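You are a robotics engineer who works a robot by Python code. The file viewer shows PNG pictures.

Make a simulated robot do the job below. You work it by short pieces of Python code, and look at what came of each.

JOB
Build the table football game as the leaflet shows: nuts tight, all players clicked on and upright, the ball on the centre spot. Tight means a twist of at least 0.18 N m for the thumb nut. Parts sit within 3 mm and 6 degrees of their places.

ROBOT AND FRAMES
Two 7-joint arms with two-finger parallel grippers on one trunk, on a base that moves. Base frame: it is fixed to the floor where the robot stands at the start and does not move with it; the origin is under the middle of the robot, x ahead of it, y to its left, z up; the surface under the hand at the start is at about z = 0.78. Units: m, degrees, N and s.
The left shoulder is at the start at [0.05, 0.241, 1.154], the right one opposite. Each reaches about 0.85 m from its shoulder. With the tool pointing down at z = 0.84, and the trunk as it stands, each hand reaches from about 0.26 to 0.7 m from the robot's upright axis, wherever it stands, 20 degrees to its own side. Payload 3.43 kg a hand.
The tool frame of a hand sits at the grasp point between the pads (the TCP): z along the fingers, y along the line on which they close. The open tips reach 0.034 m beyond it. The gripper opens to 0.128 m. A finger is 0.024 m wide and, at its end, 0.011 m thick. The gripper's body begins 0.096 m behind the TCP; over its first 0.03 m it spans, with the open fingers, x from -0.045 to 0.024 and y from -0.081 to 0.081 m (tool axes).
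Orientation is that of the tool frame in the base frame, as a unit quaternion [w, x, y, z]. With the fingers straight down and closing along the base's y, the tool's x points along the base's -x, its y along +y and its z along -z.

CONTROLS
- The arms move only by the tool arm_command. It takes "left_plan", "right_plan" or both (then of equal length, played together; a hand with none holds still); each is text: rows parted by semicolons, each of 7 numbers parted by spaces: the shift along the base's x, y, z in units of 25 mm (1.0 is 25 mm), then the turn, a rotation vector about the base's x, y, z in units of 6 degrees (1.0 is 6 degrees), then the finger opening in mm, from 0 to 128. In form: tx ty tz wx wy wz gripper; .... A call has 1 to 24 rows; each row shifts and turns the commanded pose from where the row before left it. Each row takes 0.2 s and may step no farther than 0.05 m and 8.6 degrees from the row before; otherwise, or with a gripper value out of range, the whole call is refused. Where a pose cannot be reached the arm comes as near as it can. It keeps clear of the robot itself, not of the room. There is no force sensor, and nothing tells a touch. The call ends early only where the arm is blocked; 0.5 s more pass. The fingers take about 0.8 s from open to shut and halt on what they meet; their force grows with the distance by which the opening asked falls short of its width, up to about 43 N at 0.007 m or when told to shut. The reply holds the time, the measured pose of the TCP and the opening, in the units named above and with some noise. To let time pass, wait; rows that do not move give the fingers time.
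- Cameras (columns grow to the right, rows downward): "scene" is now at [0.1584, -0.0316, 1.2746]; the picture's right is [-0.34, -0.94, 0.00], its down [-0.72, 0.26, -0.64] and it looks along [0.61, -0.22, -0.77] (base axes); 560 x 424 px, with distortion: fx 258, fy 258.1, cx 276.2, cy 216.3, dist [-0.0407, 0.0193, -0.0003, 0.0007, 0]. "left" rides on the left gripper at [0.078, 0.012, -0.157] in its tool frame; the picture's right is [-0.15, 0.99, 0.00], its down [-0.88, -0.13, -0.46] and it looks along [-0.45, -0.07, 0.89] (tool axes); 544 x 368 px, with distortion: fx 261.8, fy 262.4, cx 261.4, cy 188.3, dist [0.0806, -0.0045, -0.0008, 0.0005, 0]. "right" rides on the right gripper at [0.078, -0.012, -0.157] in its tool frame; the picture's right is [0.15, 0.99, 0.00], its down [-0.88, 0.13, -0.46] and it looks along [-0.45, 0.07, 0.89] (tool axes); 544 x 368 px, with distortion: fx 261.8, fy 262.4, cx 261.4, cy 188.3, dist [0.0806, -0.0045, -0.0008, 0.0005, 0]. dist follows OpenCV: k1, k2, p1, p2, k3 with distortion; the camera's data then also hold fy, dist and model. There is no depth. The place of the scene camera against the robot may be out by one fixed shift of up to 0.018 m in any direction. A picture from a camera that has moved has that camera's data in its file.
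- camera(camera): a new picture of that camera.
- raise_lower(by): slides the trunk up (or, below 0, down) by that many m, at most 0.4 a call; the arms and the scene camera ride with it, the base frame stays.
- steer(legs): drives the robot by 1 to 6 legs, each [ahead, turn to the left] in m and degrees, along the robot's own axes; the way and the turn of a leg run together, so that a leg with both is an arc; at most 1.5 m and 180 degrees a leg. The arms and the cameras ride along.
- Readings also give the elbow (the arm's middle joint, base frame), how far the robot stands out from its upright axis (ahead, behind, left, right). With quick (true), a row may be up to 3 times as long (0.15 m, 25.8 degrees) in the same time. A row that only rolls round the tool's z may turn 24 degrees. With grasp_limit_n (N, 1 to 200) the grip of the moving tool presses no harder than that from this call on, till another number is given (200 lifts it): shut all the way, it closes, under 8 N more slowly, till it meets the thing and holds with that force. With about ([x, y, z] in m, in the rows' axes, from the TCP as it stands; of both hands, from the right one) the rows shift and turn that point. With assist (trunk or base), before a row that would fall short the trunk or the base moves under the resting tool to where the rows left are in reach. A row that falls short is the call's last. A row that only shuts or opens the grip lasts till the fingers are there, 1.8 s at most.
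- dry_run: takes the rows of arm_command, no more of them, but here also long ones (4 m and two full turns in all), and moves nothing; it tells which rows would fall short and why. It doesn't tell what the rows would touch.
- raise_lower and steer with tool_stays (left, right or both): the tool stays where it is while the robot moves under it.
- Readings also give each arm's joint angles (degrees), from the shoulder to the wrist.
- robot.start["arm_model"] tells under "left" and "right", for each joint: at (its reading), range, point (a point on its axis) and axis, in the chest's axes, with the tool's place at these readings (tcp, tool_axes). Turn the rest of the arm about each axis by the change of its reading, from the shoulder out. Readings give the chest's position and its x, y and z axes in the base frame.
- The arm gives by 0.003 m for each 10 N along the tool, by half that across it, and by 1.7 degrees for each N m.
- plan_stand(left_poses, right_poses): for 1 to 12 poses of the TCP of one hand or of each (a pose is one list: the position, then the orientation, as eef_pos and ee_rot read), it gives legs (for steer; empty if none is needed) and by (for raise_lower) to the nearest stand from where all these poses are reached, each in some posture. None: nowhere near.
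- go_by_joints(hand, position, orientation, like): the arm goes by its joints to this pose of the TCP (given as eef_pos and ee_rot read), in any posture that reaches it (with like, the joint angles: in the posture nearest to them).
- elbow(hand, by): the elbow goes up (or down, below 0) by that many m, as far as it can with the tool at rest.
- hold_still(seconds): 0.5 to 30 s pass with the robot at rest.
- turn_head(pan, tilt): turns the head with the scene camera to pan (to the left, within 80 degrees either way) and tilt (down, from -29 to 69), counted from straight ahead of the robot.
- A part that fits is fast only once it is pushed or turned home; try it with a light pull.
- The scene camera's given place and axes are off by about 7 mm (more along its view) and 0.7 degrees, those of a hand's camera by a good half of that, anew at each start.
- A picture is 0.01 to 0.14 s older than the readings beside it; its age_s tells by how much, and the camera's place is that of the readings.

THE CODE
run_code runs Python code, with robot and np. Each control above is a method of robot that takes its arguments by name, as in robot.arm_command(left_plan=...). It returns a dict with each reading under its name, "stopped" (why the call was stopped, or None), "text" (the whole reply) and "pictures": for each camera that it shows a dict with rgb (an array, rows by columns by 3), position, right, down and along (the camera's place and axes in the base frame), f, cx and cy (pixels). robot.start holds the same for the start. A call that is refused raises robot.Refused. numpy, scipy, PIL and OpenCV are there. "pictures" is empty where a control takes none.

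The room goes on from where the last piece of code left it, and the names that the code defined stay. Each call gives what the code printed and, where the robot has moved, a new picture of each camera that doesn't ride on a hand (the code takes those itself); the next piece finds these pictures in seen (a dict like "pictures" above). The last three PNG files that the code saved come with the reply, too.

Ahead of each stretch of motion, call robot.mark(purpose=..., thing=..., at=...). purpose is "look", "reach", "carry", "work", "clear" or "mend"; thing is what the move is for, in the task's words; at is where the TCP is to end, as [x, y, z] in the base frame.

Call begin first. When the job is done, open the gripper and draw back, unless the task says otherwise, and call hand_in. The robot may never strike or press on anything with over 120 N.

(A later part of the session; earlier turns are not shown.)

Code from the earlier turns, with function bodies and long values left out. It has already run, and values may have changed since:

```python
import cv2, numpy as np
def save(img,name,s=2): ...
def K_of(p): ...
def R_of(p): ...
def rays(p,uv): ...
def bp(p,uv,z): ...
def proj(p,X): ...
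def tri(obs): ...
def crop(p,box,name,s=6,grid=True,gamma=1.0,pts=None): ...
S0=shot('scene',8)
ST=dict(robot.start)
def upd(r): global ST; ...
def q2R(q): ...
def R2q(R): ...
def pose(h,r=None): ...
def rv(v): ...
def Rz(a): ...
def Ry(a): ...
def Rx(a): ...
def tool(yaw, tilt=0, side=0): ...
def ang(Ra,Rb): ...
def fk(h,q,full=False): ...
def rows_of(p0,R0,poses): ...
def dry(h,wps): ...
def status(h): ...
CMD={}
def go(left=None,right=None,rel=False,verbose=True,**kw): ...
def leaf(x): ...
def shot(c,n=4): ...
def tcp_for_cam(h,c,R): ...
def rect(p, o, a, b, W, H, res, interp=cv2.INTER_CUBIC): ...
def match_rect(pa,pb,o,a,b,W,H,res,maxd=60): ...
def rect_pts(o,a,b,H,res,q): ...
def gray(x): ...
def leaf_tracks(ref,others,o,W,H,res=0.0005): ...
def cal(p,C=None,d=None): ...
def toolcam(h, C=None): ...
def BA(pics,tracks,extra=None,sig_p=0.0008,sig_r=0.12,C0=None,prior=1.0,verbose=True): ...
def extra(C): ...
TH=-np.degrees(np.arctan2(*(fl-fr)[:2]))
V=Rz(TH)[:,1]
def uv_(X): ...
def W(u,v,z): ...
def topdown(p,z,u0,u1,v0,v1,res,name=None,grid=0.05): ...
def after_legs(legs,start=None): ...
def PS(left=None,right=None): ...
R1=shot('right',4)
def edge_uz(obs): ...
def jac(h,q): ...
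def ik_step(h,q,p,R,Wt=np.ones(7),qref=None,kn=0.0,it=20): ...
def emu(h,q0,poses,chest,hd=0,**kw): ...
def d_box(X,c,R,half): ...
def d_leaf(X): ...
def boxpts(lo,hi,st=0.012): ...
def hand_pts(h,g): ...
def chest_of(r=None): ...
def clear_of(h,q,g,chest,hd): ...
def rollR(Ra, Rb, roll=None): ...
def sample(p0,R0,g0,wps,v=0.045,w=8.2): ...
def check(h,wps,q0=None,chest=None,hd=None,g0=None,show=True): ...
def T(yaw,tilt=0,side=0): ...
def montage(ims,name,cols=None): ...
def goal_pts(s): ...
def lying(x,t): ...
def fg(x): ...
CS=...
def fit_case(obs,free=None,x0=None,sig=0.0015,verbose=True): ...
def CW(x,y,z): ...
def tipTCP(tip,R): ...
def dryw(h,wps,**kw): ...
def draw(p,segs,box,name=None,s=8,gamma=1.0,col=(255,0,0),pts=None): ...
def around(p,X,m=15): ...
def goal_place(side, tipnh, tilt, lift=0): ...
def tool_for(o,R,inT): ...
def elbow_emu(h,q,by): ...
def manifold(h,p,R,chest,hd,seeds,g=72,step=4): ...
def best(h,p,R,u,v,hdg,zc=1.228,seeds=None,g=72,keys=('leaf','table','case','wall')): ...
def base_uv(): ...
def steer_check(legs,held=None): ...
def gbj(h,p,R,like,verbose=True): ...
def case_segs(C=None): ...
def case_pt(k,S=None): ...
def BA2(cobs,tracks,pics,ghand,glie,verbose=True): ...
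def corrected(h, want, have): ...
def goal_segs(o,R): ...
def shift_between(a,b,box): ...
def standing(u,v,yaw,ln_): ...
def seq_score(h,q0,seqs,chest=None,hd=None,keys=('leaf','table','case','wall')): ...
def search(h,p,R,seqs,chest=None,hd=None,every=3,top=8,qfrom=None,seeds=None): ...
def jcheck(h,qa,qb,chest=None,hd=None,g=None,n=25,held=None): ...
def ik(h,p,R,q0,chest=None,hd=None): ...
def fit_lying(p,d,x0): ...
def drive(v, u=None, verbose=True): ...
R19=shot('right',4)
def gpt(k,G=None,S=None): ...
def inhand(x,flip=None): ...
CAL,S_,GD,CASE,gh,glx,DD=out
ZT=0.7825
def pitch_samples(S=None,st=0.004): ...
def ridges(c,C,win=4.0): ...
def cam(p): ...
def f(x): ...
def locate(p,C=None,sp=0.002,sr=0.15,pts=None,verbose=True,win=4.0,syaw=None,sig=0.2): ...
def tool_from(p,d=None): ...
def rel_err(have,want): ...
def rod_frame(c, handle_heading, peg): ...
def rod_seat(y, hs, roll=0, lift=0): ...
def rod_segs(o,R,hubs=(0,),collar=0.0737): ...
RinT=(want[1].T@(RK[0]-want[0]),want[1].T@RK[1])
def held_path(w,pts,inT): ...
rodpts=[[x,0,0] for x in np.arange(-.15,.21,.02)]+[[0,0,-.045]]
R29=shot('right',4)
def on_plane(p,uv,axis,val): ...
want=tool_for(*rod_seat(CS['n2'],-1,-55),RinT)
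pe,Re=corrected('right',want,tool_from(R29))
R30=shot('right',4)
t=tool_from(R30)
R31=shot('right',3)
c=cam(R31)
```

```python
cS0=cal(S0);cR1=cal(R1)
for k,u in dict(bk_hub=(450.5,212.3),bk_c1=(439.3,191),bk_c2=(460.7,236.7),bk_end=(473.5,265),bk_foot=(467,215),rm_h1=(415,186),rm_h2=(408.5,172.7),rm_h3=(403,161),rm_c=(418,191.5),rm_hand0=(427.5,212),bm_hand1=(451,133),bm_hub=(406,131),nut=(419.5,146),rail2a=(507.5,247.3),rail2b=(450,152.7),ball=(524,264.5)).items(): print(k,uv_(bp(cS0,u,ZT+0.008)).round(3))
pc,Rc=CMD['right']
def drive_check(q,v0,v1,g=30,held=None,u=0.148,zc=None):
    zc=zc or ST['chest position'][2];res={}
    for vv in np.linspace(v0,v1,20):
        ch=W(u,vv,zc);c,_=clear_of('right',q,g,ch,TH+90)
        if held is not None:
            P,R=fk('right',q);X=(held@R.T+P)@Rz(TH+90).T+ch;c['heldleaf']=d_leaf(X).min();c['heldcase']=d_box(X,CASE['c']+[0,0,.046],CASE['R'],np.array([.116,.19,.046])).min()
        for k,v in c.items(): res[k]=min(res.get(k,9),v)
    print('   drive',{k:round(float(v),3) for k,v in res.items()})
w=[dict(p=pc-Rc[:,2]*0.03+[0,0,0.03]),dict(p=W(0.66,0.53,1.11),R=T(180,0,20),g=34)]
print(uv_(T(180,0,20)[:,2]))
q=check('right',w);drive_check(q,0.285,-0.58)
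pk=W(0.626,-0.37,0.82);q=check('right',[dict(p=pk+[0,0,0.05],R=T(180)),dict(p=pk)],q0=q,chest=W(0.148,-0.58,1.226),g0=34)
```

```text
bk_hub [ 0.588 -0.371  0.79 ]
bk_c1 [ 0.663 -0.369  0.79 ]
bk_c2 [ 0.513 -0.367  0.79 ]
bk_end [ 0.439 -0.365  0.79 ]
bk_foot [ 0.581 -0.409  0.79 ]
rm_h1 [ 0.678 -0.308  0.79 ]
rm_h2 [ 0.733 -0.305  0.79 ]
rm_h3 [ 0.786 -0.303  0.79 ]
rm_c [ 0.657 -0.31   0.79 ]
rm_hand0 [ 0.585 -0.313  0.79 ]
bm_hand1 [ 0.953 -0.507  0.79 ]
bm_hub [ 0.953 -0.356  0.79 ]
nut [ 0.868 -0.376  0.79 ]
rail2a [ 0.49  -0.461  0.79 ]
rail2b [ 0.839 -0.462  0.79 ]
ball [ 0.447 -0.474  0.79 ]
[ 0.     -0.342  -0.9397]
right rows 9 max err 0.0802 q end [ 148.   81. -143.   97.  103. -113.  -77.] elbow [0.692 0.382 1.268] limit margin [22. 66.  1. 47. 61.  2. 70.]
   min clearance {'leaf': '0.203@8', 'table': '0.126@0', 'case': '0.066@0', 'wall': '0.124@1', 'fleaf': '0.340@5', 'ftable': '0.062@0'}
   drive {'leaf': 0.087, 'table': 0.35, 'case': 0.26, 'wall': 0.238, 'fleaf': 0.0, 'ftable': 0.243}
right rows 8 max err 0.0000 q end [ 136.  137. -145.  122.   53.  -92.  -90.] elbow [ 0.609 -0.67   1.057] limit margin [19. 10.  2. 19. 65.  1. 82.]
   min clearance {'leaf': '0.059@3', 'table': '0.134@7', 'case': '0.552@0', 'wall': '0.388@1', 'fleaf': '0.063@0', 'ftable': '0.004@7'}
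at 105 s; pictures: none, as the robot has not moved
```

```python
for ut,dv in((0.70,0.33),(0.66,0.36)):
  w=[dict(p=pc-Rc[:,2]*0.03+[0,0,0.03]),dict(p=W(ut,0.285+dv,1.10),R=T(180,0,-35),g=34)]
  q=check('right',w);drive_check(q,0.285,-0.58)
  for vv in(-0.55,-0.65):
    pk=W(0.622,-0.37,0.82);q2=check('right',[dict(p=pk+[0,0,0.05],R=T(180)),dict(p=pk)],q0=q,chest=W(0.148,vv,1.226),g0=34)
```

```text
right rows 12 max err 0.0000 q end [ 95. 122. -79. 118.  97. -70. -94.] elbow [0.662 0.191 1.216] limit margin [75. 25. 55. 26. 67.  9. 70.]
   min clearance {'leaf': '0.109@11', 'table': '0.127@0', 'case': '0.067@0', 'wall': '0.125@0', 'fleaf': '0.350@11', 'ftable': '0.063@0'}
   drive {'leaf': 0.092, 'table': 0.355, 'case': 0.265, 'wall': 0.348, 'fleaf': 0.011, 'ftable': 0.274}
right rows 9 max err 0.0000 q end [  78.  112. -120.  125.   67.  -54.  -71.] elbow [ 0.682 -0.602  1.237] limit margin [76. 21. 27. 13. 68. 45. 79.]
   min clearance {'leaf': '0.077@8', 'table': '0.134@8', 'case': '0.613@8', 'wall': '0.355@0', 'fleaf': '0.016@1', 'ftable': '0.004@8'}
right rows 8 max err 0.0000 q end [  74.   95. -109.  113.   76.  -57.  -68.] elbow [ 0.7   -0.609  1.222] limit margin [77. 26. 38. 22. 69. 46. 80.]
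   min clearance {'leaf': '0.077@7', 'table': '0.134@7', 'case': '0.613@7', 'wall': '0.356@0', 'fleaf': '0.084@0', 'ftable': '0.003@7'}
right rows 12 max err 0.0000 q end [ 93. 116. -78. 122.  93. -68. -83.] elbow [0.674 0.217 1.224] limit margin [77. 31. 55. 22. 71.  9. 70.]
   min clearance {'leaf': '0.117@11', 'table': '0.127@0', 'case': '0.067@0', 'wall': '0.125@1', 'fleaf': '0.375@11', 'ftable': '0.063@0'}
   drive {'leaf': 0.092, 'table': 0.355, 'case': 0.265, 'wall': 0.323, 'fleaf': 0.011, 'ftable': 0.274}
right rows 9 max err 0.0000 q end [  75.  112. -118.  125.   67.  -53.  -70.] elbow [ 0.683 -0.598  1.242] limit margin [78. 24. 29. 12. 72. 47. 89.]
   min clearance {'leaf': '0.077@8', 'table': '0.134@8', 'case': '0.603@2', 'wall': '0.391@0', 'fleaf': '0.029@2', 'ftable': '0.004@8'}
right rows 8 max err 0.0000 q end [  71.   95. -107.  113.   76.  -57.  -67.] elbow [ 0.7   -0.608  1.223] limit margin [79. 31. 40. 20. 72. 47. 90.]
   min clearance {'leaf': '0.077@7', 'table': '0.134@7', 'case': '0.613@7', 'wall': '0.387@7', 'fleaf': '0.074@1', 'ftable': '0.003@7'}
at 105 s; pictures: none, as the robot has not moved
```

```python
w=[dict(p=pc-Rc[:,2]*0.03+[0,0,0.03]),dict(p=W(0.68,0.285+0.35,1.135),R=T(180,0,-38),g=34)]
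q=check('right',w);drive_check(q,0.285,-0.62)
robot.mark(purpose='reach',thing='blue keeper rod',at=list(map(float,pk)))
r=go(right=w,rel=True)
R32=shot('right',3)
r=drive(-0.62)
R33=shot('right',3)
w=[dict(p=W(0.645,-0.36,1.0),R=T(180,0,-15)),dict(p=pk+[0,0,0.075],R=T(179))];check('right',w+[dict(p=pk)])
r=go(right=w)
R34=shot('right',4);save(R34['rgb'],'a.png',2.5);save(R33['rgb'],'b.png',2);save(R32['rgb'],'c.png',2)
```

```text
right rows 12 max err 0.0000 q end [ 98. 118. -75. 119.  96. -73. -88.] elbow [0.67  0.209 1.213] limit margin [72. 29. 55. 25. 68.  9. 70.]
   min clearance {'leaf': '0.107@11', 'table': '0.128@0', 'case': '0.068@0', 'wall': '0.125@0', 'fleaf': '0.374@11', 'ftable': '0.064@0'}
   drive {'leaf': 0.105, 'table': 0.368, 'case': 0.293, 'wall': 0.339, 'fleaf': 0.046, 'ftable': 0.308}
right p [0.8744 0.32   1.1337] grip 33.8 q [98.7, 117.7, -75.4, 119.2, 95.9, -73.1, -87.3] elbow [0.7013, -0.0674, 1.2069] chest 1.221 | err mm [ 0.1392  1.7342 -1.3   ] deg 0.53 rows 12 t 108.3
drive None [ 0.143  -0.6253 89.5145] t 113.2
right rows 9 max err 0.0000 q end [  76.   99. -112.  116.   75.  -58.  -68.] elbow [ 0.693 -0.61   1.222] limit margin [73. 26. 35. 17. 69. 40. 85.]
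   min clearance {'leaf': '0.078@8', 'table': '0.134@8', 'case': '0.614@8', 'wall': '0.376@0', 'fleaf': '0.080@1', 'ftable': '0.003@8'}
right p [ 0.4273 -0.5853  0.8947] grip 33.8 q [80.9, 105.8, -102.8, 122.6, 79.9, -70.8, -71.3] elbow [0.3798, -0.8644, 1.2356] chest 1.229 | err mm [-0.3111 -1.4055 -0.3   ] deg 0.27 rows 8 t 115.2
at 115 s; pictures: scene, a.png, b.png, c.png
```

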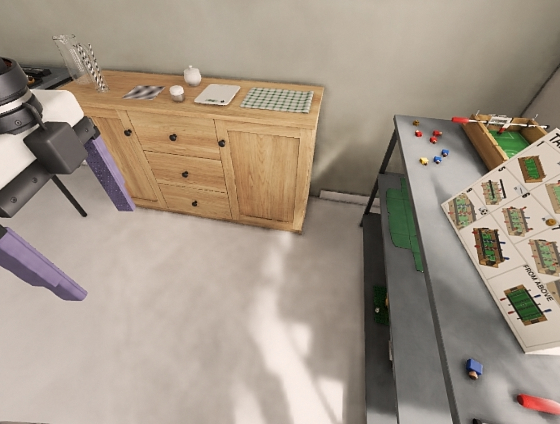

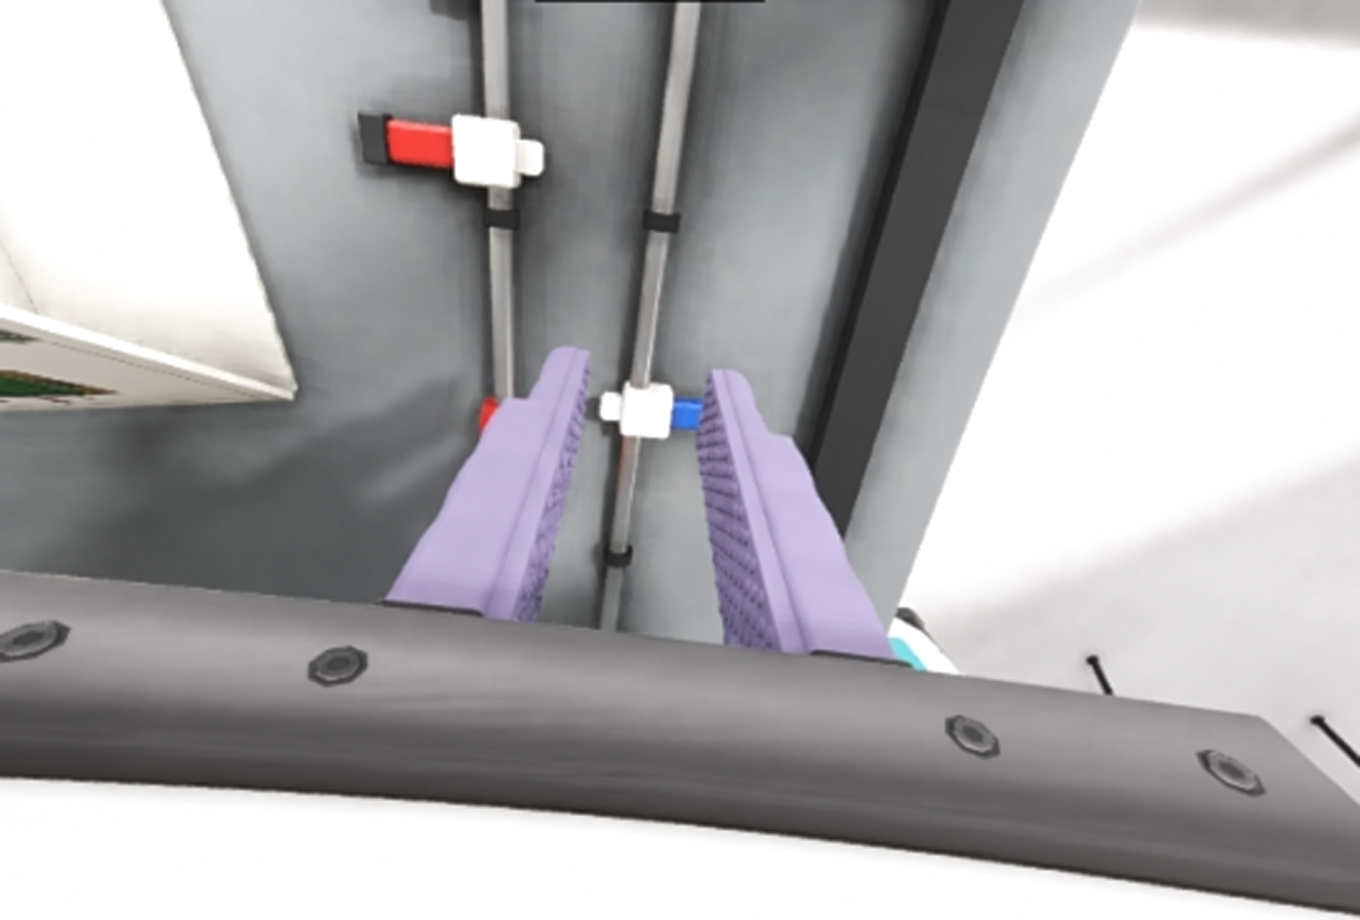

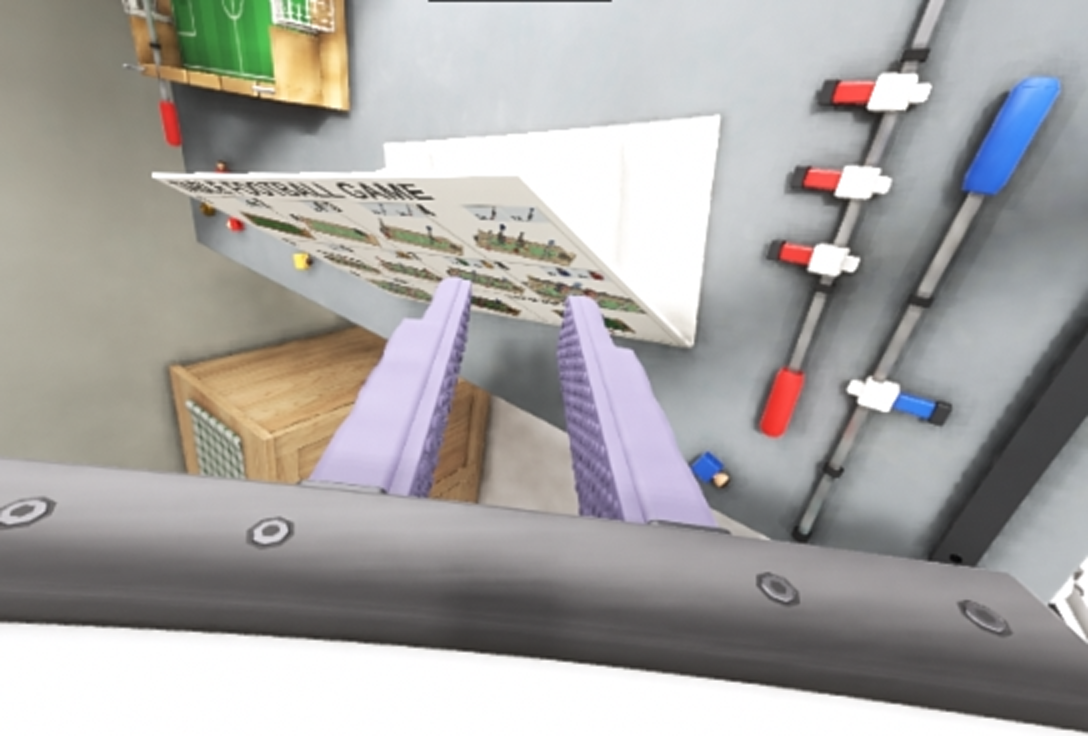

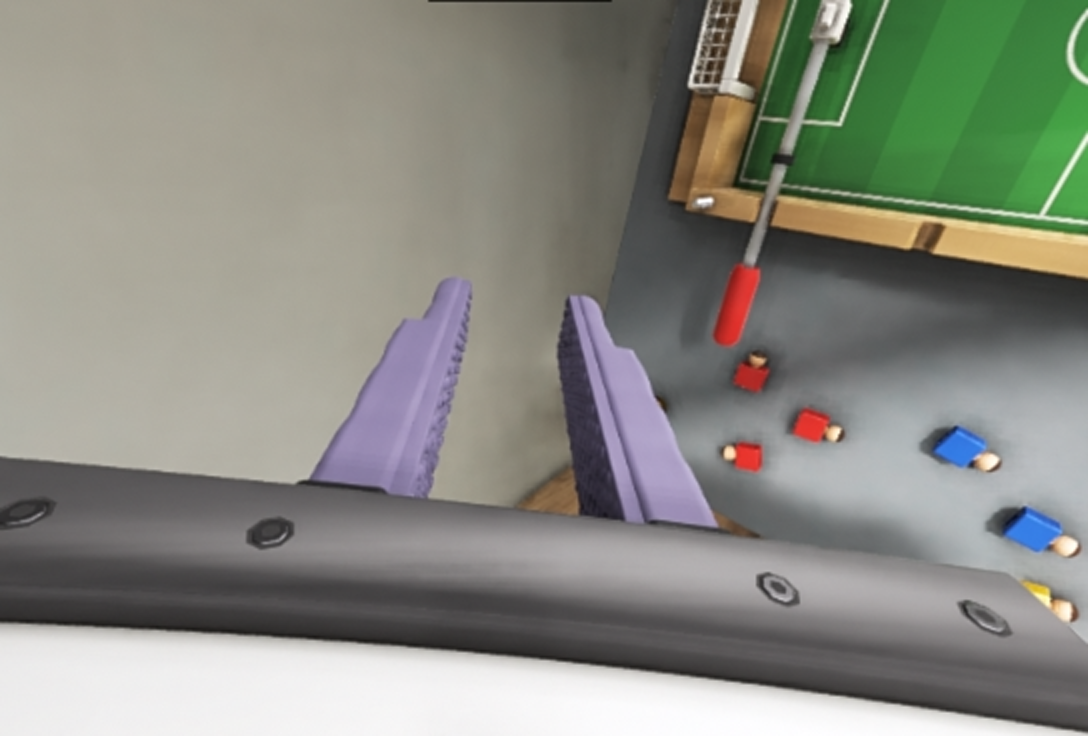

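```python
def darkblob(p,uv,r=6,thr=None):
    g=p['rgb'].astype(float).max(2);x,y=int(round(uv[0])),int(round(uv[1]));w=g[max(y-r,0):y+r+1,max(x-r,0):x+r+1]
    t=thr or (w.min()+np.median(w))/2;m=np.clip(t-w,0,(t-w.min())*0.5);yy,xx=np.mgrid[:w.shape[0],:w.shape[1]]
    return np.array([(m*xx).sum()/m.sum()+max(x-r,0),(m*yy).sum()/m.sum()+max(y-r,0)])
montage([crop(R34,(180,30,300,240),None,5),crop(R33,(370,10,500,280),None,4)],'a.png')
```

```text
at 115 s; pictures: a.png
```

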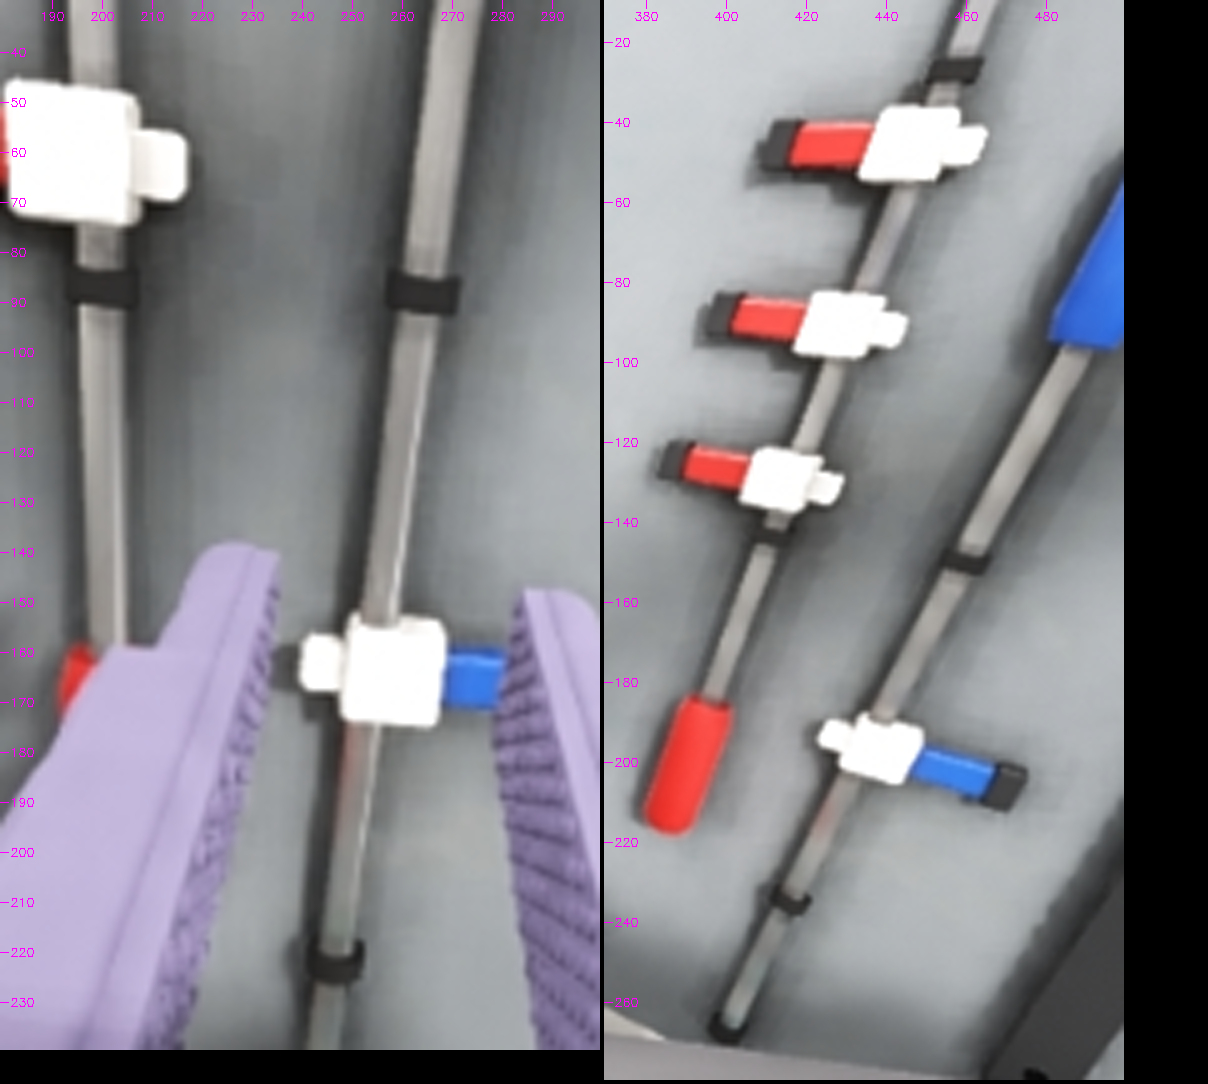

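```python
c33,c34=cam(R33),cam(R34)
for k,a,b in(('bk1',(460.3,149.3),(264.2,88.3)),('bk2',(416,234.8),(246.5,221.5)),('rm',(411.3,143),(199.8,87))):
    X,e=tri([(c33,a),(c34,b)]);print(k,uv_(X),np.round(e,4),uv_(bp(c34,b,0.789)))
A,B=bp(c34,(246.5,221.5),0.789),bp(c34,(264.2,88.3),0.789);print(np.linalg.norm(A-B))
```

```text
bk1 [ 0.6629 -0.3717  0.7958] [0.0006 0.0006] [ 0.662  -0.3725  0.789 ]
bk2 [ 0.5086 -0.3715  0.7798] [0.0007 0.0007] [ 0.515  -0.3719  0.789 ]
rm [ 0.6528 -0.3116  0.7768] [0.0008 0.0008] [ 0.6551 -0.3145  0.789 ]
0.14705503753910437
at 115 s; pictures: none, as the robot has not moved
```

```python
ZT=0.7805;ZR=0.7872
def rod_from(p,uvA,uvB,legs,z=ZR):
    # uvA: collar on the far side from the handle, uvB: collar on the handle side
    c=cam(p);A,B=bp(c,uvA,z),bp(c,uvB,z);hd_=np.degrees(np.arctan2(*(uv_(B-A)[[1,0]])));print('rod',uv_((A+B)/2),hd_,np.linalg.norm(A-B));return rod_frame((A+B)/2,hd_,-np.array(legs)),hd_
BK,hd_=rod_from(R34,(246.5,221.5),(264.2,88.3),-V)
Rg=T(hd_+180);tip=BK[0]+BK[1][:,0]*0.034;tip[2]=ZT+0.002;want=(tipTCP(tip,Rg),Rg)
pg,Rg_=corrected('right',want,tool_from(R34))
r=go(right=[dict(p=pg+[0,0,0.025],R=Rg_,g=28),dict(p=pg,v=0.02)],rel=True)
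r=go(right=[dict(g=0,n=1,gnow=True)],rel=True,grasp_limit_n=35)
RinT=(want[1].T@(BK[0]-want[0]),want[1].T@BK[1])
R35=shot('right',3);t=tool_from(R35);print((t[0]-want[0])*1e3)
draw(cam(R35),rod_segs(t[0]+t[1]@RinT[0],t[1]@RinT[1],collar=.0743),(150,0,370,260),'a.png',4)
Pl,Rl_=tool_for(*rod_seat(-CS['n2'],1,55),RinT);print(uv_(Pl),uv_(Rl_[:,2]))
held=np.array(rodpts)@RinT[1].T+RinT[0]
wl=[dict(p=pg+[0,0,0.10]),dict(p=W(0.70,-0.34,1.05),R=T(180,0,-25)),dict(p=W(0.72,-0.30,1.15),R=T(180,0,-38))]
q=check('right',wl,g0=8);held_path(wl,rodpts,RinT);drive_check(q,-0.625,0.1,8,held)
for vv in(0.0,0.1,0.2): check('right',[dict(p=Pl+[0,0,0.07],R=Rl_),dict(p=Pl)],q0=q,chest=W(0.145,vv,1.226),g0=8)
```

```text
rod [ 0.5878 -0.3722  0.7872] -0.21330239426905215 0.14808633667975055
right p [ 0.427  -0.5851  0.8152] grip 27.8 q [73.6, 97.9, -111.8, 115.1, 74.4, -54.6, -68.6] elbow [0.4004, -0.8261, 1.2257] chest 1.229 | err mm [-1.1734 -0.3182  0.3721] deg 0.30 rows 4 t 116.3
right p [ 0.4265 -0.5851  0.8153] grip 6.8 q [73.5, 97.9, -111.8, 115.3, 73.9, -54.7, -68.2] elbow [0.4004, -0.8261, 1.2257] chest 1.229 | err mm [-1.6734 -0.3182  0.4721] deg 0.34 rows 1 t 117.6
[-0.0074 -0.1526 -2.5185]
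[0.8579 0.3658 0.8695] [-0.0187  0.5733 -0.8192]
right rows 10 max err 0.0000 q end [ 98. 120. -73. 112. 100. -75. -97.] elbow [ 0.663 -0.716  1.217] limit margin [72. 24. 38. 20. 64. 40. 75.]
   min clearance {'leaf': '0.082@0', 'table': '0.151@0', 'case': '0.618@0', 'wall': '0.330@9', 'fleaf': '0.093@7', 'ftable': '0.022@0'}
held to case box [0.694 0.693 0.69  0.683 0.675 0.669 0.664 0.659 0.655 0.655] leaf 0.108
   drive {'leaf': 0.109, 'table': 0.374, 'case': 0.309, 'wall': 0.327, 'fleaf': 0.068, 'ftable': 0.332, 'heldleaf': 0.054, 'heldcase': 0.225}
right rows 9 max err 0.0000 q end [ 104.   97. -136.   65.  138.  -37. -151.] elbow [0.696 0.025 1.206] limit margin [66. 27. 11. 34. 26. 42. 21.]
   min clearance {'leaf': '0.086@8', 'table': '0.126@8', 'case': '0.068@8', 'wall': '0.188@8', 'fleaf': '0.152@0', 'ftable': '0.051@8'}
right rows 9 max err 0.0000 q end [ 114.  119. -127.   75.  114.  -48. -148.] elbow [0.664 0.026 1.16 ] limit margin [56. 23. 20. 33. 50. 42. 24.]
   min clearance {'leaf': '0.044@8', 'table': '0.126@8', 'case': '0.068@8', 'wall': '0.188@8', 'fleaf': '0.192@3', 'ftable': '0.051@8'}
right rows 10 max err 0.0000 q end [ 116.  134. -117.   77.  106.  -60. -156.] elbow [0.619 0.066 1.128] limit margin [54. 12. 30. 33. 57. 41. 16.]
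   min clearance {'leaf': '0.013@9', 'table': '0.126@9', 'case': '0.068@9', 'wall': '0.188@9', 'fleaf': '0.215@5', 'ftable': '0.051@9'}
at 118 s; pictures: scene, a.png
```

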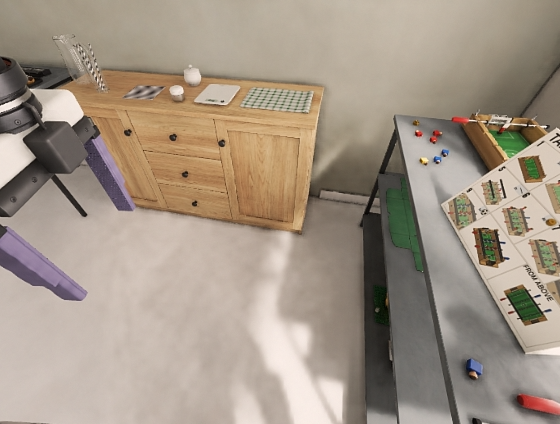

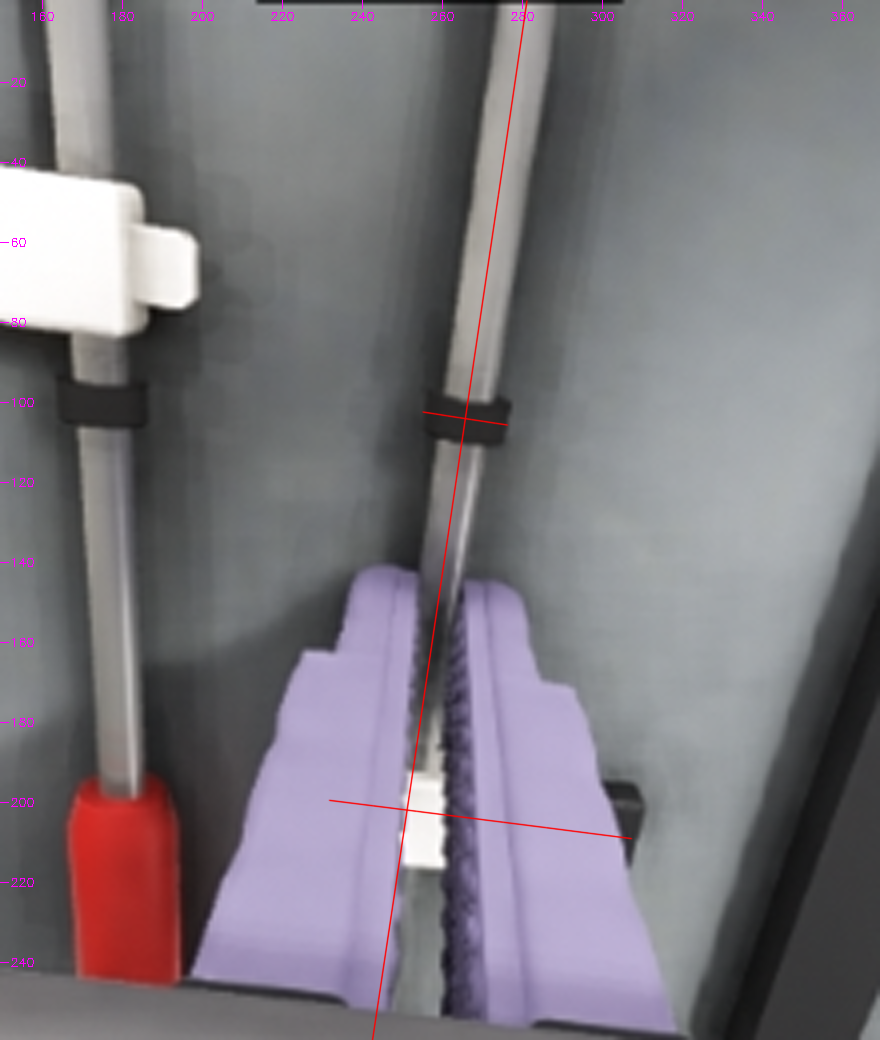

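```python
robot.mark(purpose='carry',thing='blue keeper rod',at=list(map(float,Pl)))
r=go(right=wl,rel=True)
R36=shot('right',2)
r=drive(0.0)
w=[dict(p=Pl+[0,0,0.09],R=Rl_),dict(p=Pl+[0,0,0.035],v=0.025)]
q=check('right',w+[dict(p=Pl)],g0=8);held_path(w,rodpts,RinT);dryw('right',w)
```

```text
right p [ 0.5461 -0.5594  1.1508] grip 6.8 q [97.9, 119.5, -72.8, 111.7, 100.5, -76.1, -97.4] elbow [0.3323, -0.9179, 1.2112] chest 1.227 | err mm [ 0.9116 -1.5742  0.8   ] deg 0.15 rows 10 t 120.1
drive None [ 0.1479 -0.0058 89.7507] t 123.6
right rows 10 max err 0.0000 q end [ 102.   97. -135.   66.  138.  -36. -150.] elbow [0.699 0.024 1.208] limit margin [68. 28. 12. 34. 26. 42. 22.]
   min clearance {'leaf': '0.088@9', 'table': '0.126@9', 'case': '0.068@9', 'wall': '0.188@8', 'fleaf': '0.153@0', 'ftable': '0.051@9'}
held to case box [ 0.207  0.176  0.142  0.107  0.073  0.041  0.014 -0.008 -0.019] leaf 0.121
dry: every row is in reach
at 124 s; pictures: scene
```

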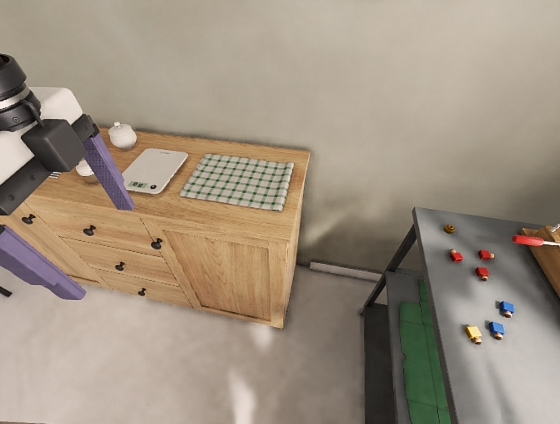

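```python
r=go(right=w)
R37=shot('right',4);locate(R37,win=6);c=cam(R37);t=tool_from(R37);want=(Pl,Rl_);rel_err(t,want)
draw(c,case_segs()+rod_segs(t[0]+t[1]@RinT[0],t[1]@RinT[1],collar=.0743),(100,0,440,260),'a.png',4)
```

```text
right p [0.9328 0.0033 0.9036] grip 6.8 q [97.2, 100.1, -121.2, 69.4, 127.4, -40.7, -142.4] elbow [0.6446, -0.2678, 1.2104] chest 1.226 | err mm [ 0.1916  2.331  -0.9276] deg 0.19 rows 9 t 126.4
locate: n 263 rms 0.08 d mm [-0.38 -0.31  0.37] deg [-0.05 -0.3  -0.05] sd [0.2  0.11 0.24]
have-want (case axes) mm [-1.41  0.56 34.6 ] deg [ 0.17 -0.25  0.  ]
at 126 s; pictures: scene, a.png
```

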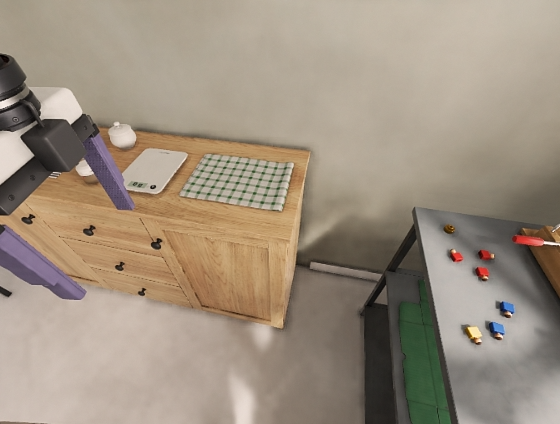

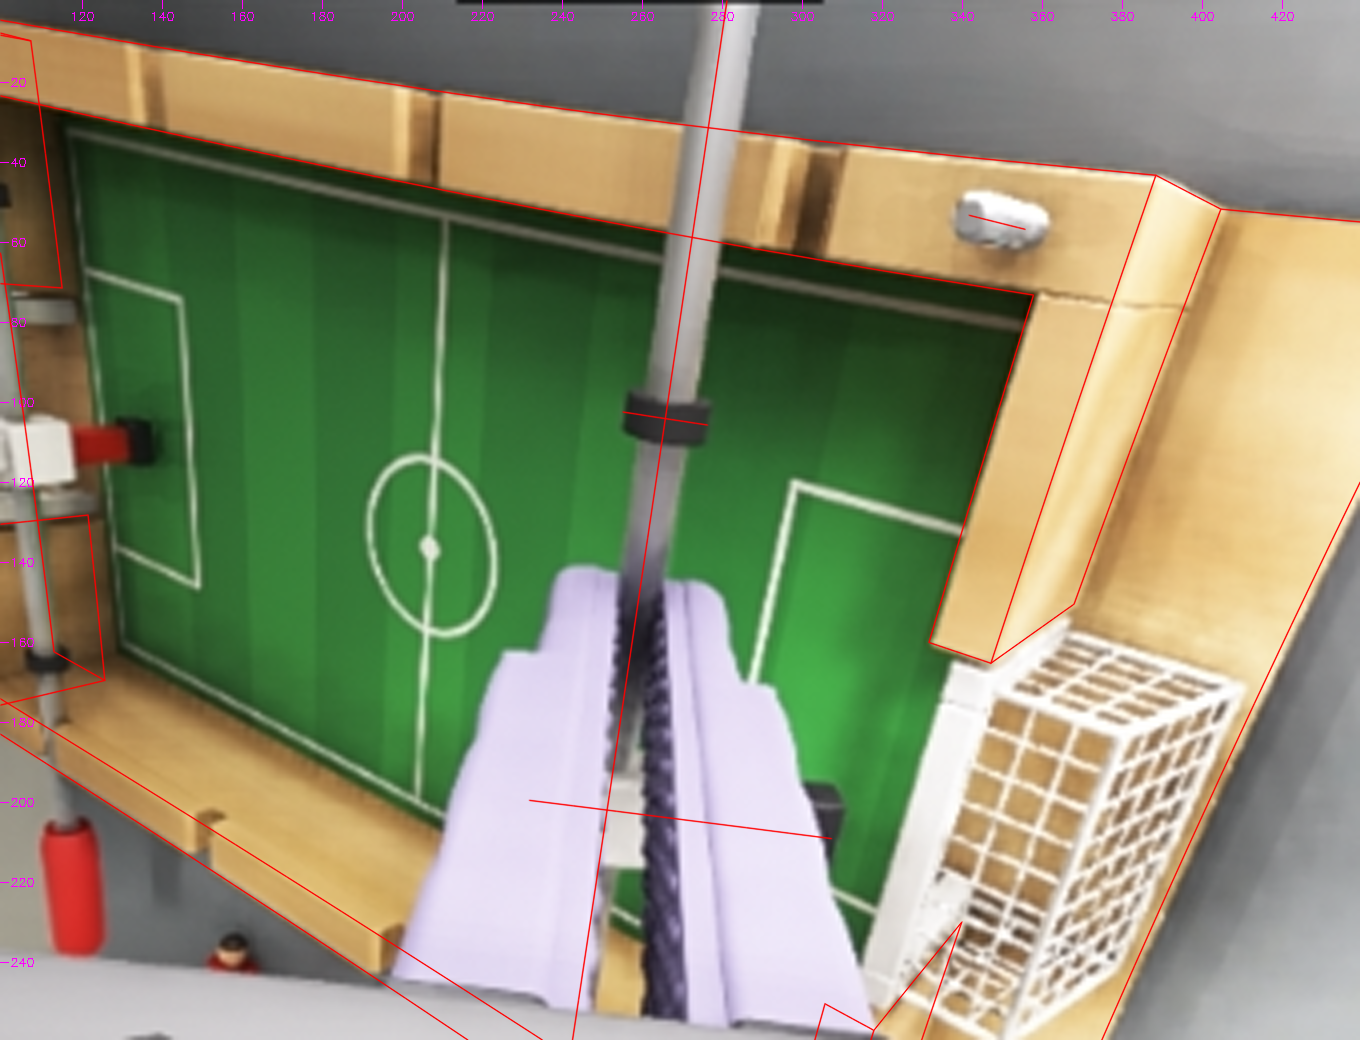

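```python
def lay_rod(want,pic,seat):
    pe,Re=corrected('right',want,tool_from(pic))
    go(right=[dict(p=pe+[0,0,0.014],R=Re,n=1,blend=0),dict(p=pe+[0,0,0.0003],n=3)],rel=True)
    p=shot('right',3);locate(p);rel_err(tool_from(p),want);return p
R38=lay_rod(want,R37,None)
draw(cam(R38),rod_segs(*rod_seat(-CS['n2'],1,55),collar=.0743),(200,0,360,240),'a.png',5)
```

```text
right p [0.9341 0.0006 0.8716] grip 6.8 q [98.1, 96.2, -131.2, 65.1, 141.0, -36.2, -152.2] elbow [0.6517, -0.2477, 1.2142] chest 1.226 | err mm [0.3804 0.666  1.3723] deg 0.43 rows 4 t 127.6
locate: n 256 rms 0.08 d mm [-0.3  -1.03  0.83] deg [ 0.13 -0.25  0.02] sd [0.16 0.1  0.21]
have-want (case axes) mm [-0.33  0.17  2.04] deg [0.26 0.1  0.16]
at 128 s; pictures: scene, a.png
```

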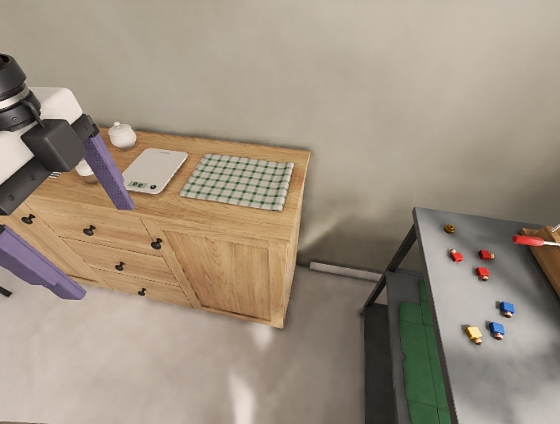

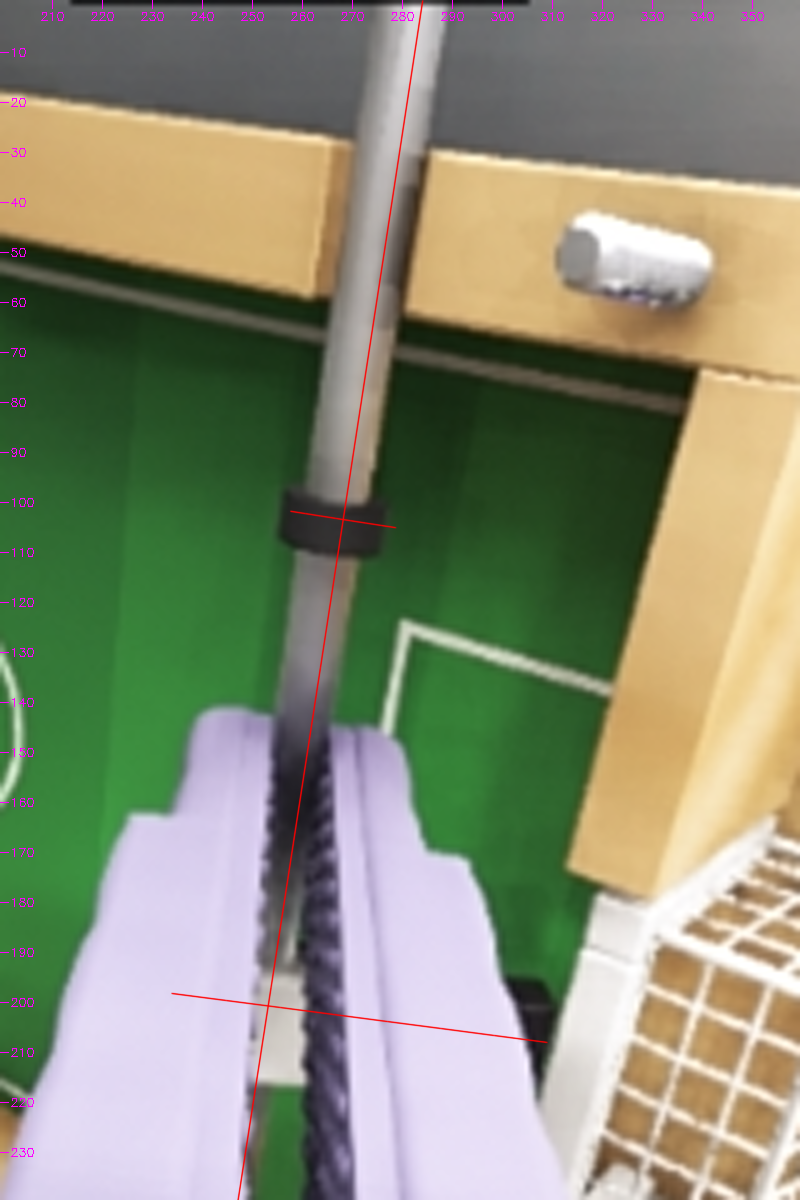

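```python
pc,Rc=CMD['right']
robot.mark(purpose='clear',thing='blue keeper rod',at=list(map(float,pc+[0,0,0.1])))
r=go(right=[dict(p=pc+[0,0,-0.001],n=1,blend=0),dict(g=26,n=1,gnow=True)],rel=True)
R39=shot('right',3);locate(R39);c=cam(R39);rel_err(tool_from(R39),want);print(ST['right_grip_width'])
draw(c,rod_segs(*rod_seat(-CS['n2'],1,0),collar=.0743),(200,0,360,240),'a.png',5)
# next: red midfield rod
c=cam(R33)
print([uv_(bp(c,u,ZR)).round(4) for u in((457.3,27),(411.3,143))])
```

```text
right p [ 0.9338 -0.0004  0.869 ] grip 25.9 q [97.9, 96.0, -131.5, 64.9, 141.1, -36.2, -152.2] elbow [0.6533, -0.2478, 1.2098] chest 1.226 | err mm [ 0.0804 -0.334  -0.2277] deg 0.30 rows 2 t 128.5
locate: n 266 rms 0.07 d mm [-0.88 -0.52 -0.56] deg [-0.07 -0.31 -0.06] sd [0.14 0.08 0.19]
have-want (case axes) mm [ 0.1  -1.34  0.04] deg [-0.09  0.14  0.1 ]
0.0259
[array([ 0.8027, -0.3069,  0.7872]), array([ 0.6541, -0.3123,  0.7872])]
at 129 s; pictures: scene, a.png
```

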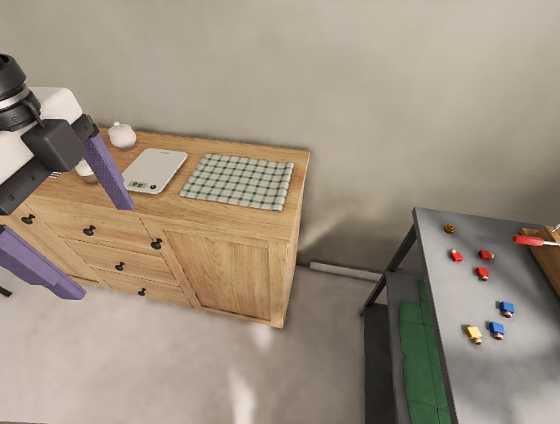

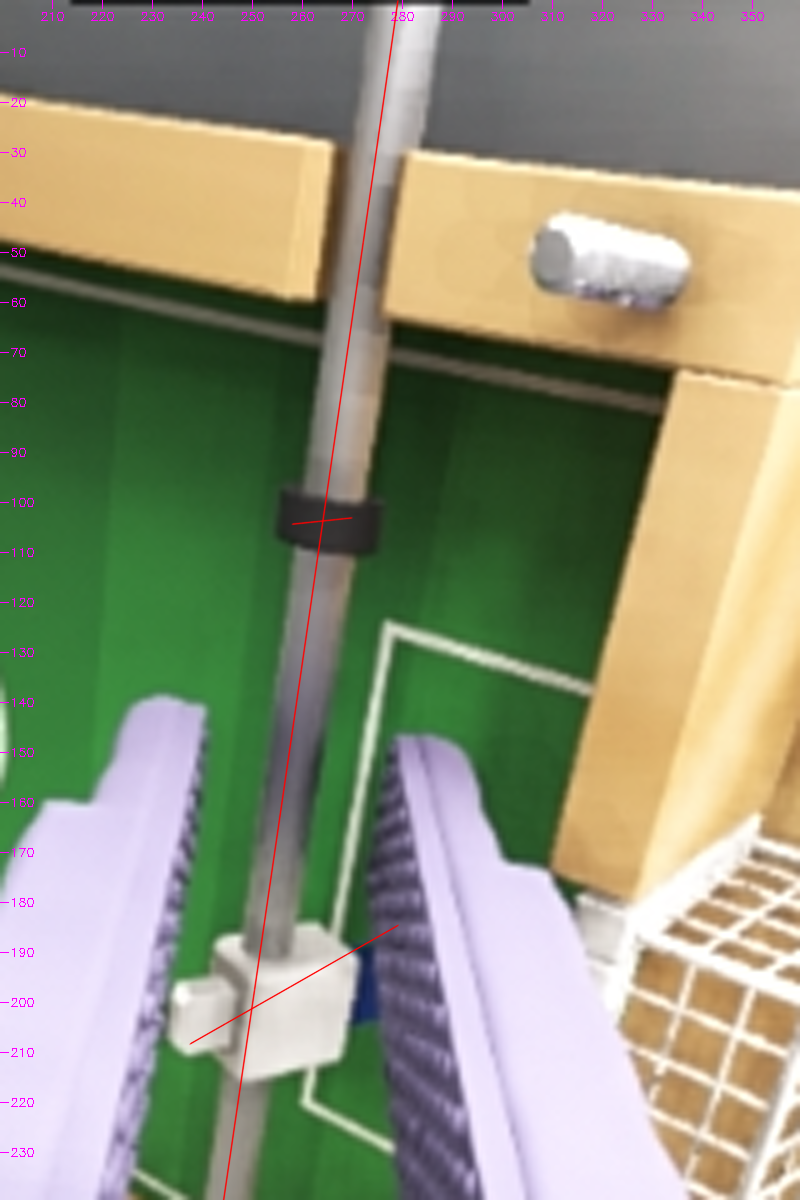

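```python
pc,Rc=CMD['right'];v0=base_uv()[1]
w=[dict(p=pc-Rc[:,2]*0.03+[0,0,0.03]),dict(p=W(0.73,v0+0.33,1.135),R=T(180,0,-38),g=30)]
q=check('right',w);drive_check(q,v0,-0.62)
pk=W(0.701,-0.3106,0.817);w2=[dict(p=W(0.705,-0.315,1.0),R=T(182,0,-15)),dict(p=pk+[0,0,0.07],R=T(182,0,-4))]
q2=check('right',w2+[dict(p=pk)],q0=q,chest=W(0.145,-0.63,1.226),g0=30)
```

```text
right rows 8 max err 0.0000 q end [ 91. 121. -72. 111. 102. -70. -99.] elbow [ 0.664 -0.098  1.231] limit margin [72. 26. 22. 33. 33. 45. 26.]
   min clearance {'leaf': '0.093@0', 'table': '0.148@0', 'case': '0.090@0', 'wall': '0.185@0', 'fleaf': '0.142@6', 'ftable': '0.068@0'}
   drive {'leaf': 0.121, 'table': 0.383, 'case': 0.311, 'wall': 0.32, 'fleaf': 0.046, 'ftable': 0.31}
right rows 9 max err 0.0000 q end [  67.   92. -101.   95.   87.  -52.  -88.] elbow [ 0.697 -0.577  1.22 ] limit margin [81. 27. 46. 32. 63. 44. 73.]
   min clearance {'leaf': '0.029@8', 'table': '0.127@8', 'case': '0.561@8', 'wall': '0.325@0', 'fleaf': '0.066@1', 'ftable': '0.001@8'}
at 129 s; pictures: none, as the robot has not moved
```

```python
robot.mark(purpose='reach',thing='red midfield rod',at=list(map(float,pk)))
r=go(right=w,rel=True)
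R40=shot('right',3)
r=drive(-0.63)
check('right',w2+[dict(p=pk)])
r=go(right=w2)
R41=shot('right',4);c=cam(R41)
RM=rod_frame(W(0.7284,-0.3096,ZR),182.1,-V);HB=(-.0545,0,.0545)
draw(c,rod_segs(*RM,hubs=HB,collar=.0743),(150,0,370,260),'a.png',4);save(R40['rgb'],'b.png',2)
```

```text
right p [0.7988 0.0146 1.1349] grip 29.8 q [92.7, 120.5, -73.7, 111.2, 101.2, -70.3, -98.6] elbow [0.5746, -0.3489, 1.2253] chest 1.228 | err mm [-0.756  -0.2107 -0.1   ] deg 0.39 rows 8 t 130.7
drive None [ 0.1444 -0.6231 89.6634] t 134.2
right rows 9 max err 0.0000 q end [  70.   93. -105.   96.   87.  -52.  -88.] elbow [ 0.696 -0.575  1.222] limit margin [79. 27. 42. 32. 64. 44. 74.]
   min clearance {'leaf': '0.029@8', 'table': '0.127@8', 'case': '0.561@8', 'wall': '0.327@0', 'fleaf': '0.062@1', 'ftable': '0.001@8'}
right p [ 0.5252 -0.5591  0.8873] grip 29.8 q [70.1, 99.3, -91.6, 102.2, 88.3, -64.6, -89.2] elbow [0.4031, -0.8306, 1.2324] chest 1.223 | err mm [1.6444 1.0454 0.3   ] deg 0.38 rows 7 t 136.7
at 137 s; pictures: scene, a.png, b.png
```

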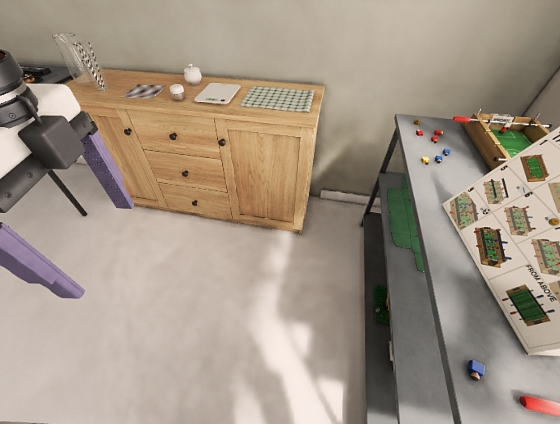

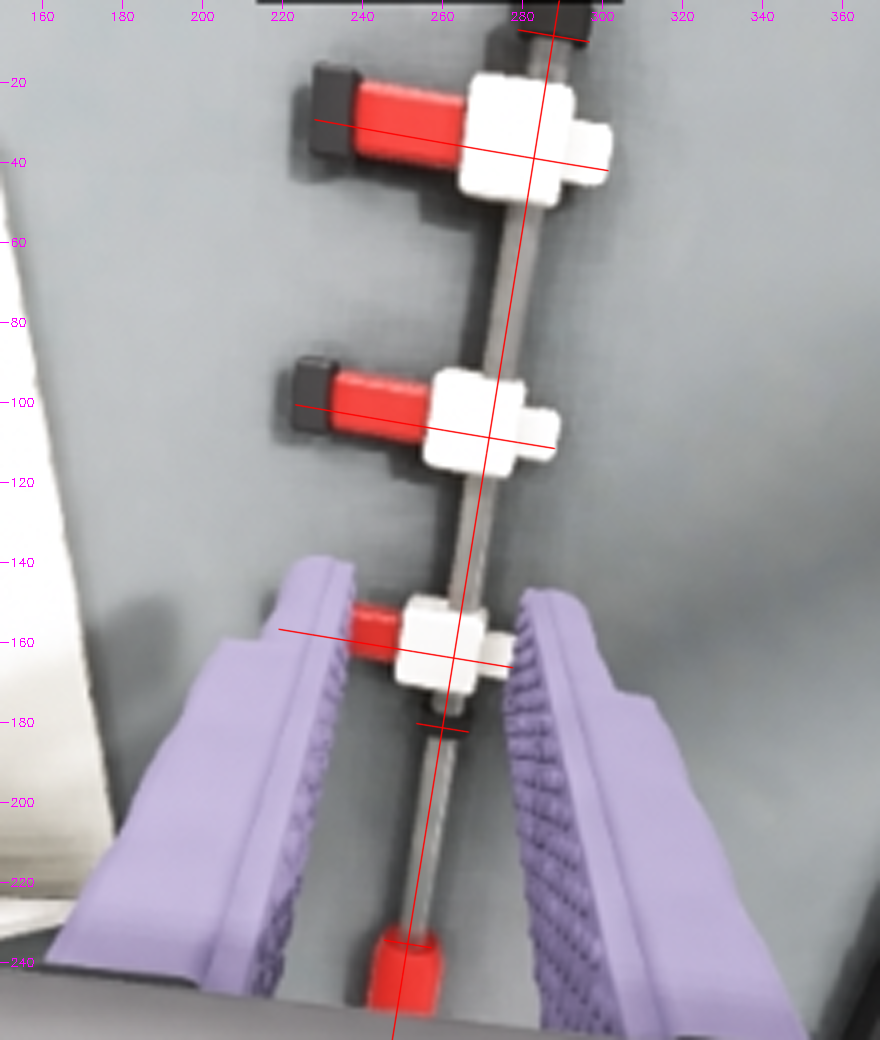

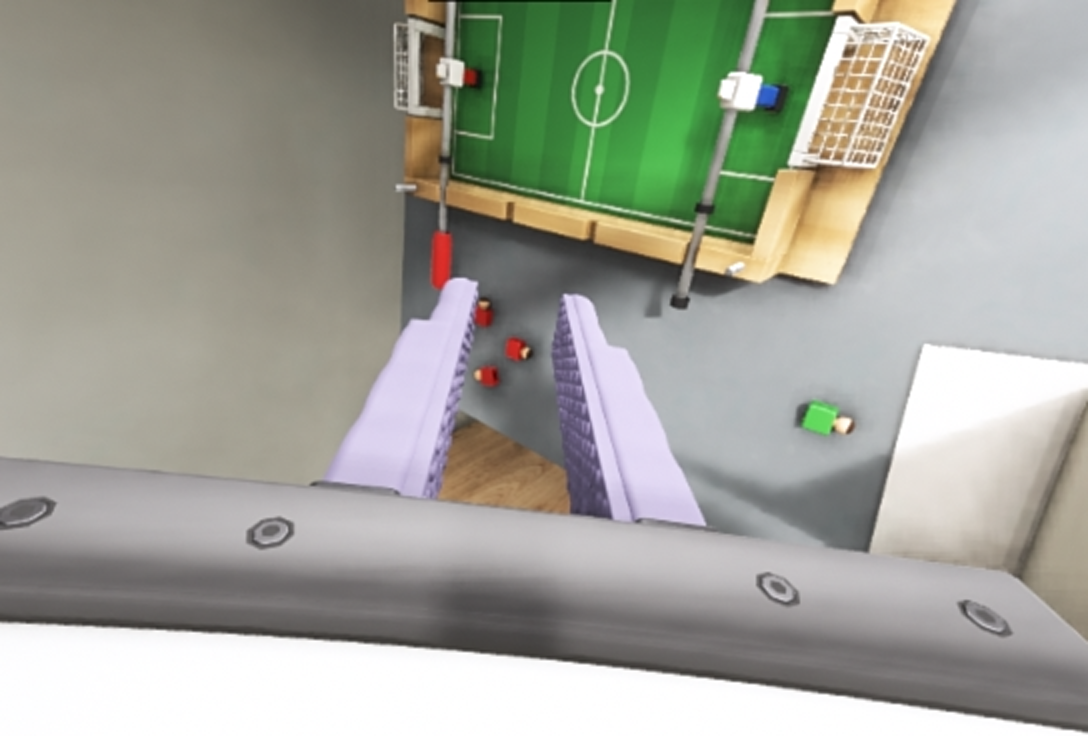

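```python
RM,hd_=rod_from(R41,(288.3,5.5),(260.3,180.3),V)
Rg=T(hd_,0,-4);ax=RM[0]+RM[1][:,0]*0.0273;tip=ax+Rg[:,2]*0.0038;want=(tipTCP(tip,Rg),Rg)
have=tool_from(R41);print('reports',(have[0]-CMD['right'][0])*1e3,(pose('right')[0]-CMD['right'][0])*1e3)
pg,Rg_=corrected('right',want,have)
r=go(right=[dict(p=pg+[0,0,0.025],R=Rg_,g=24),dict(p=pg,v=0.02)],rel=True)
R42=shot('right',3);t=tool_from(R42);print((t[0]-want[0])*1e3)
RinT=(want[1].T@(RM[0]-want[0]),want[1].T@RM[1])
draw(cam(R42),rod_segs(t[0]+t[1]@RinT[0],t[1]@RinT[1],hubs=HB,collar=.0743),(150,0,370,260),'a.png',4)
```

```text
rod [ 0.7299 -0.3096  0.7872] -177.86696334339177 0.14912028922715395
reports [2.264  1.3886 0.7512] [1.6444 1.0454 0.3   ]
right p [ 0.5236 -0.5633  0.817 ] grip 24.0 q [63.8, 93.7, -97.8, 96.5, 87.9, -52.3, -89.2] elbow [0.4168, -0.8057, 1.2182] chest 1.223 | err mm [1.5894 0.8717 0.4247] deg 0.38 rows 4 t 137.9
[-2.1326  0.3494 -0.4651]
at 138 s; pictures: scene, a.png
```

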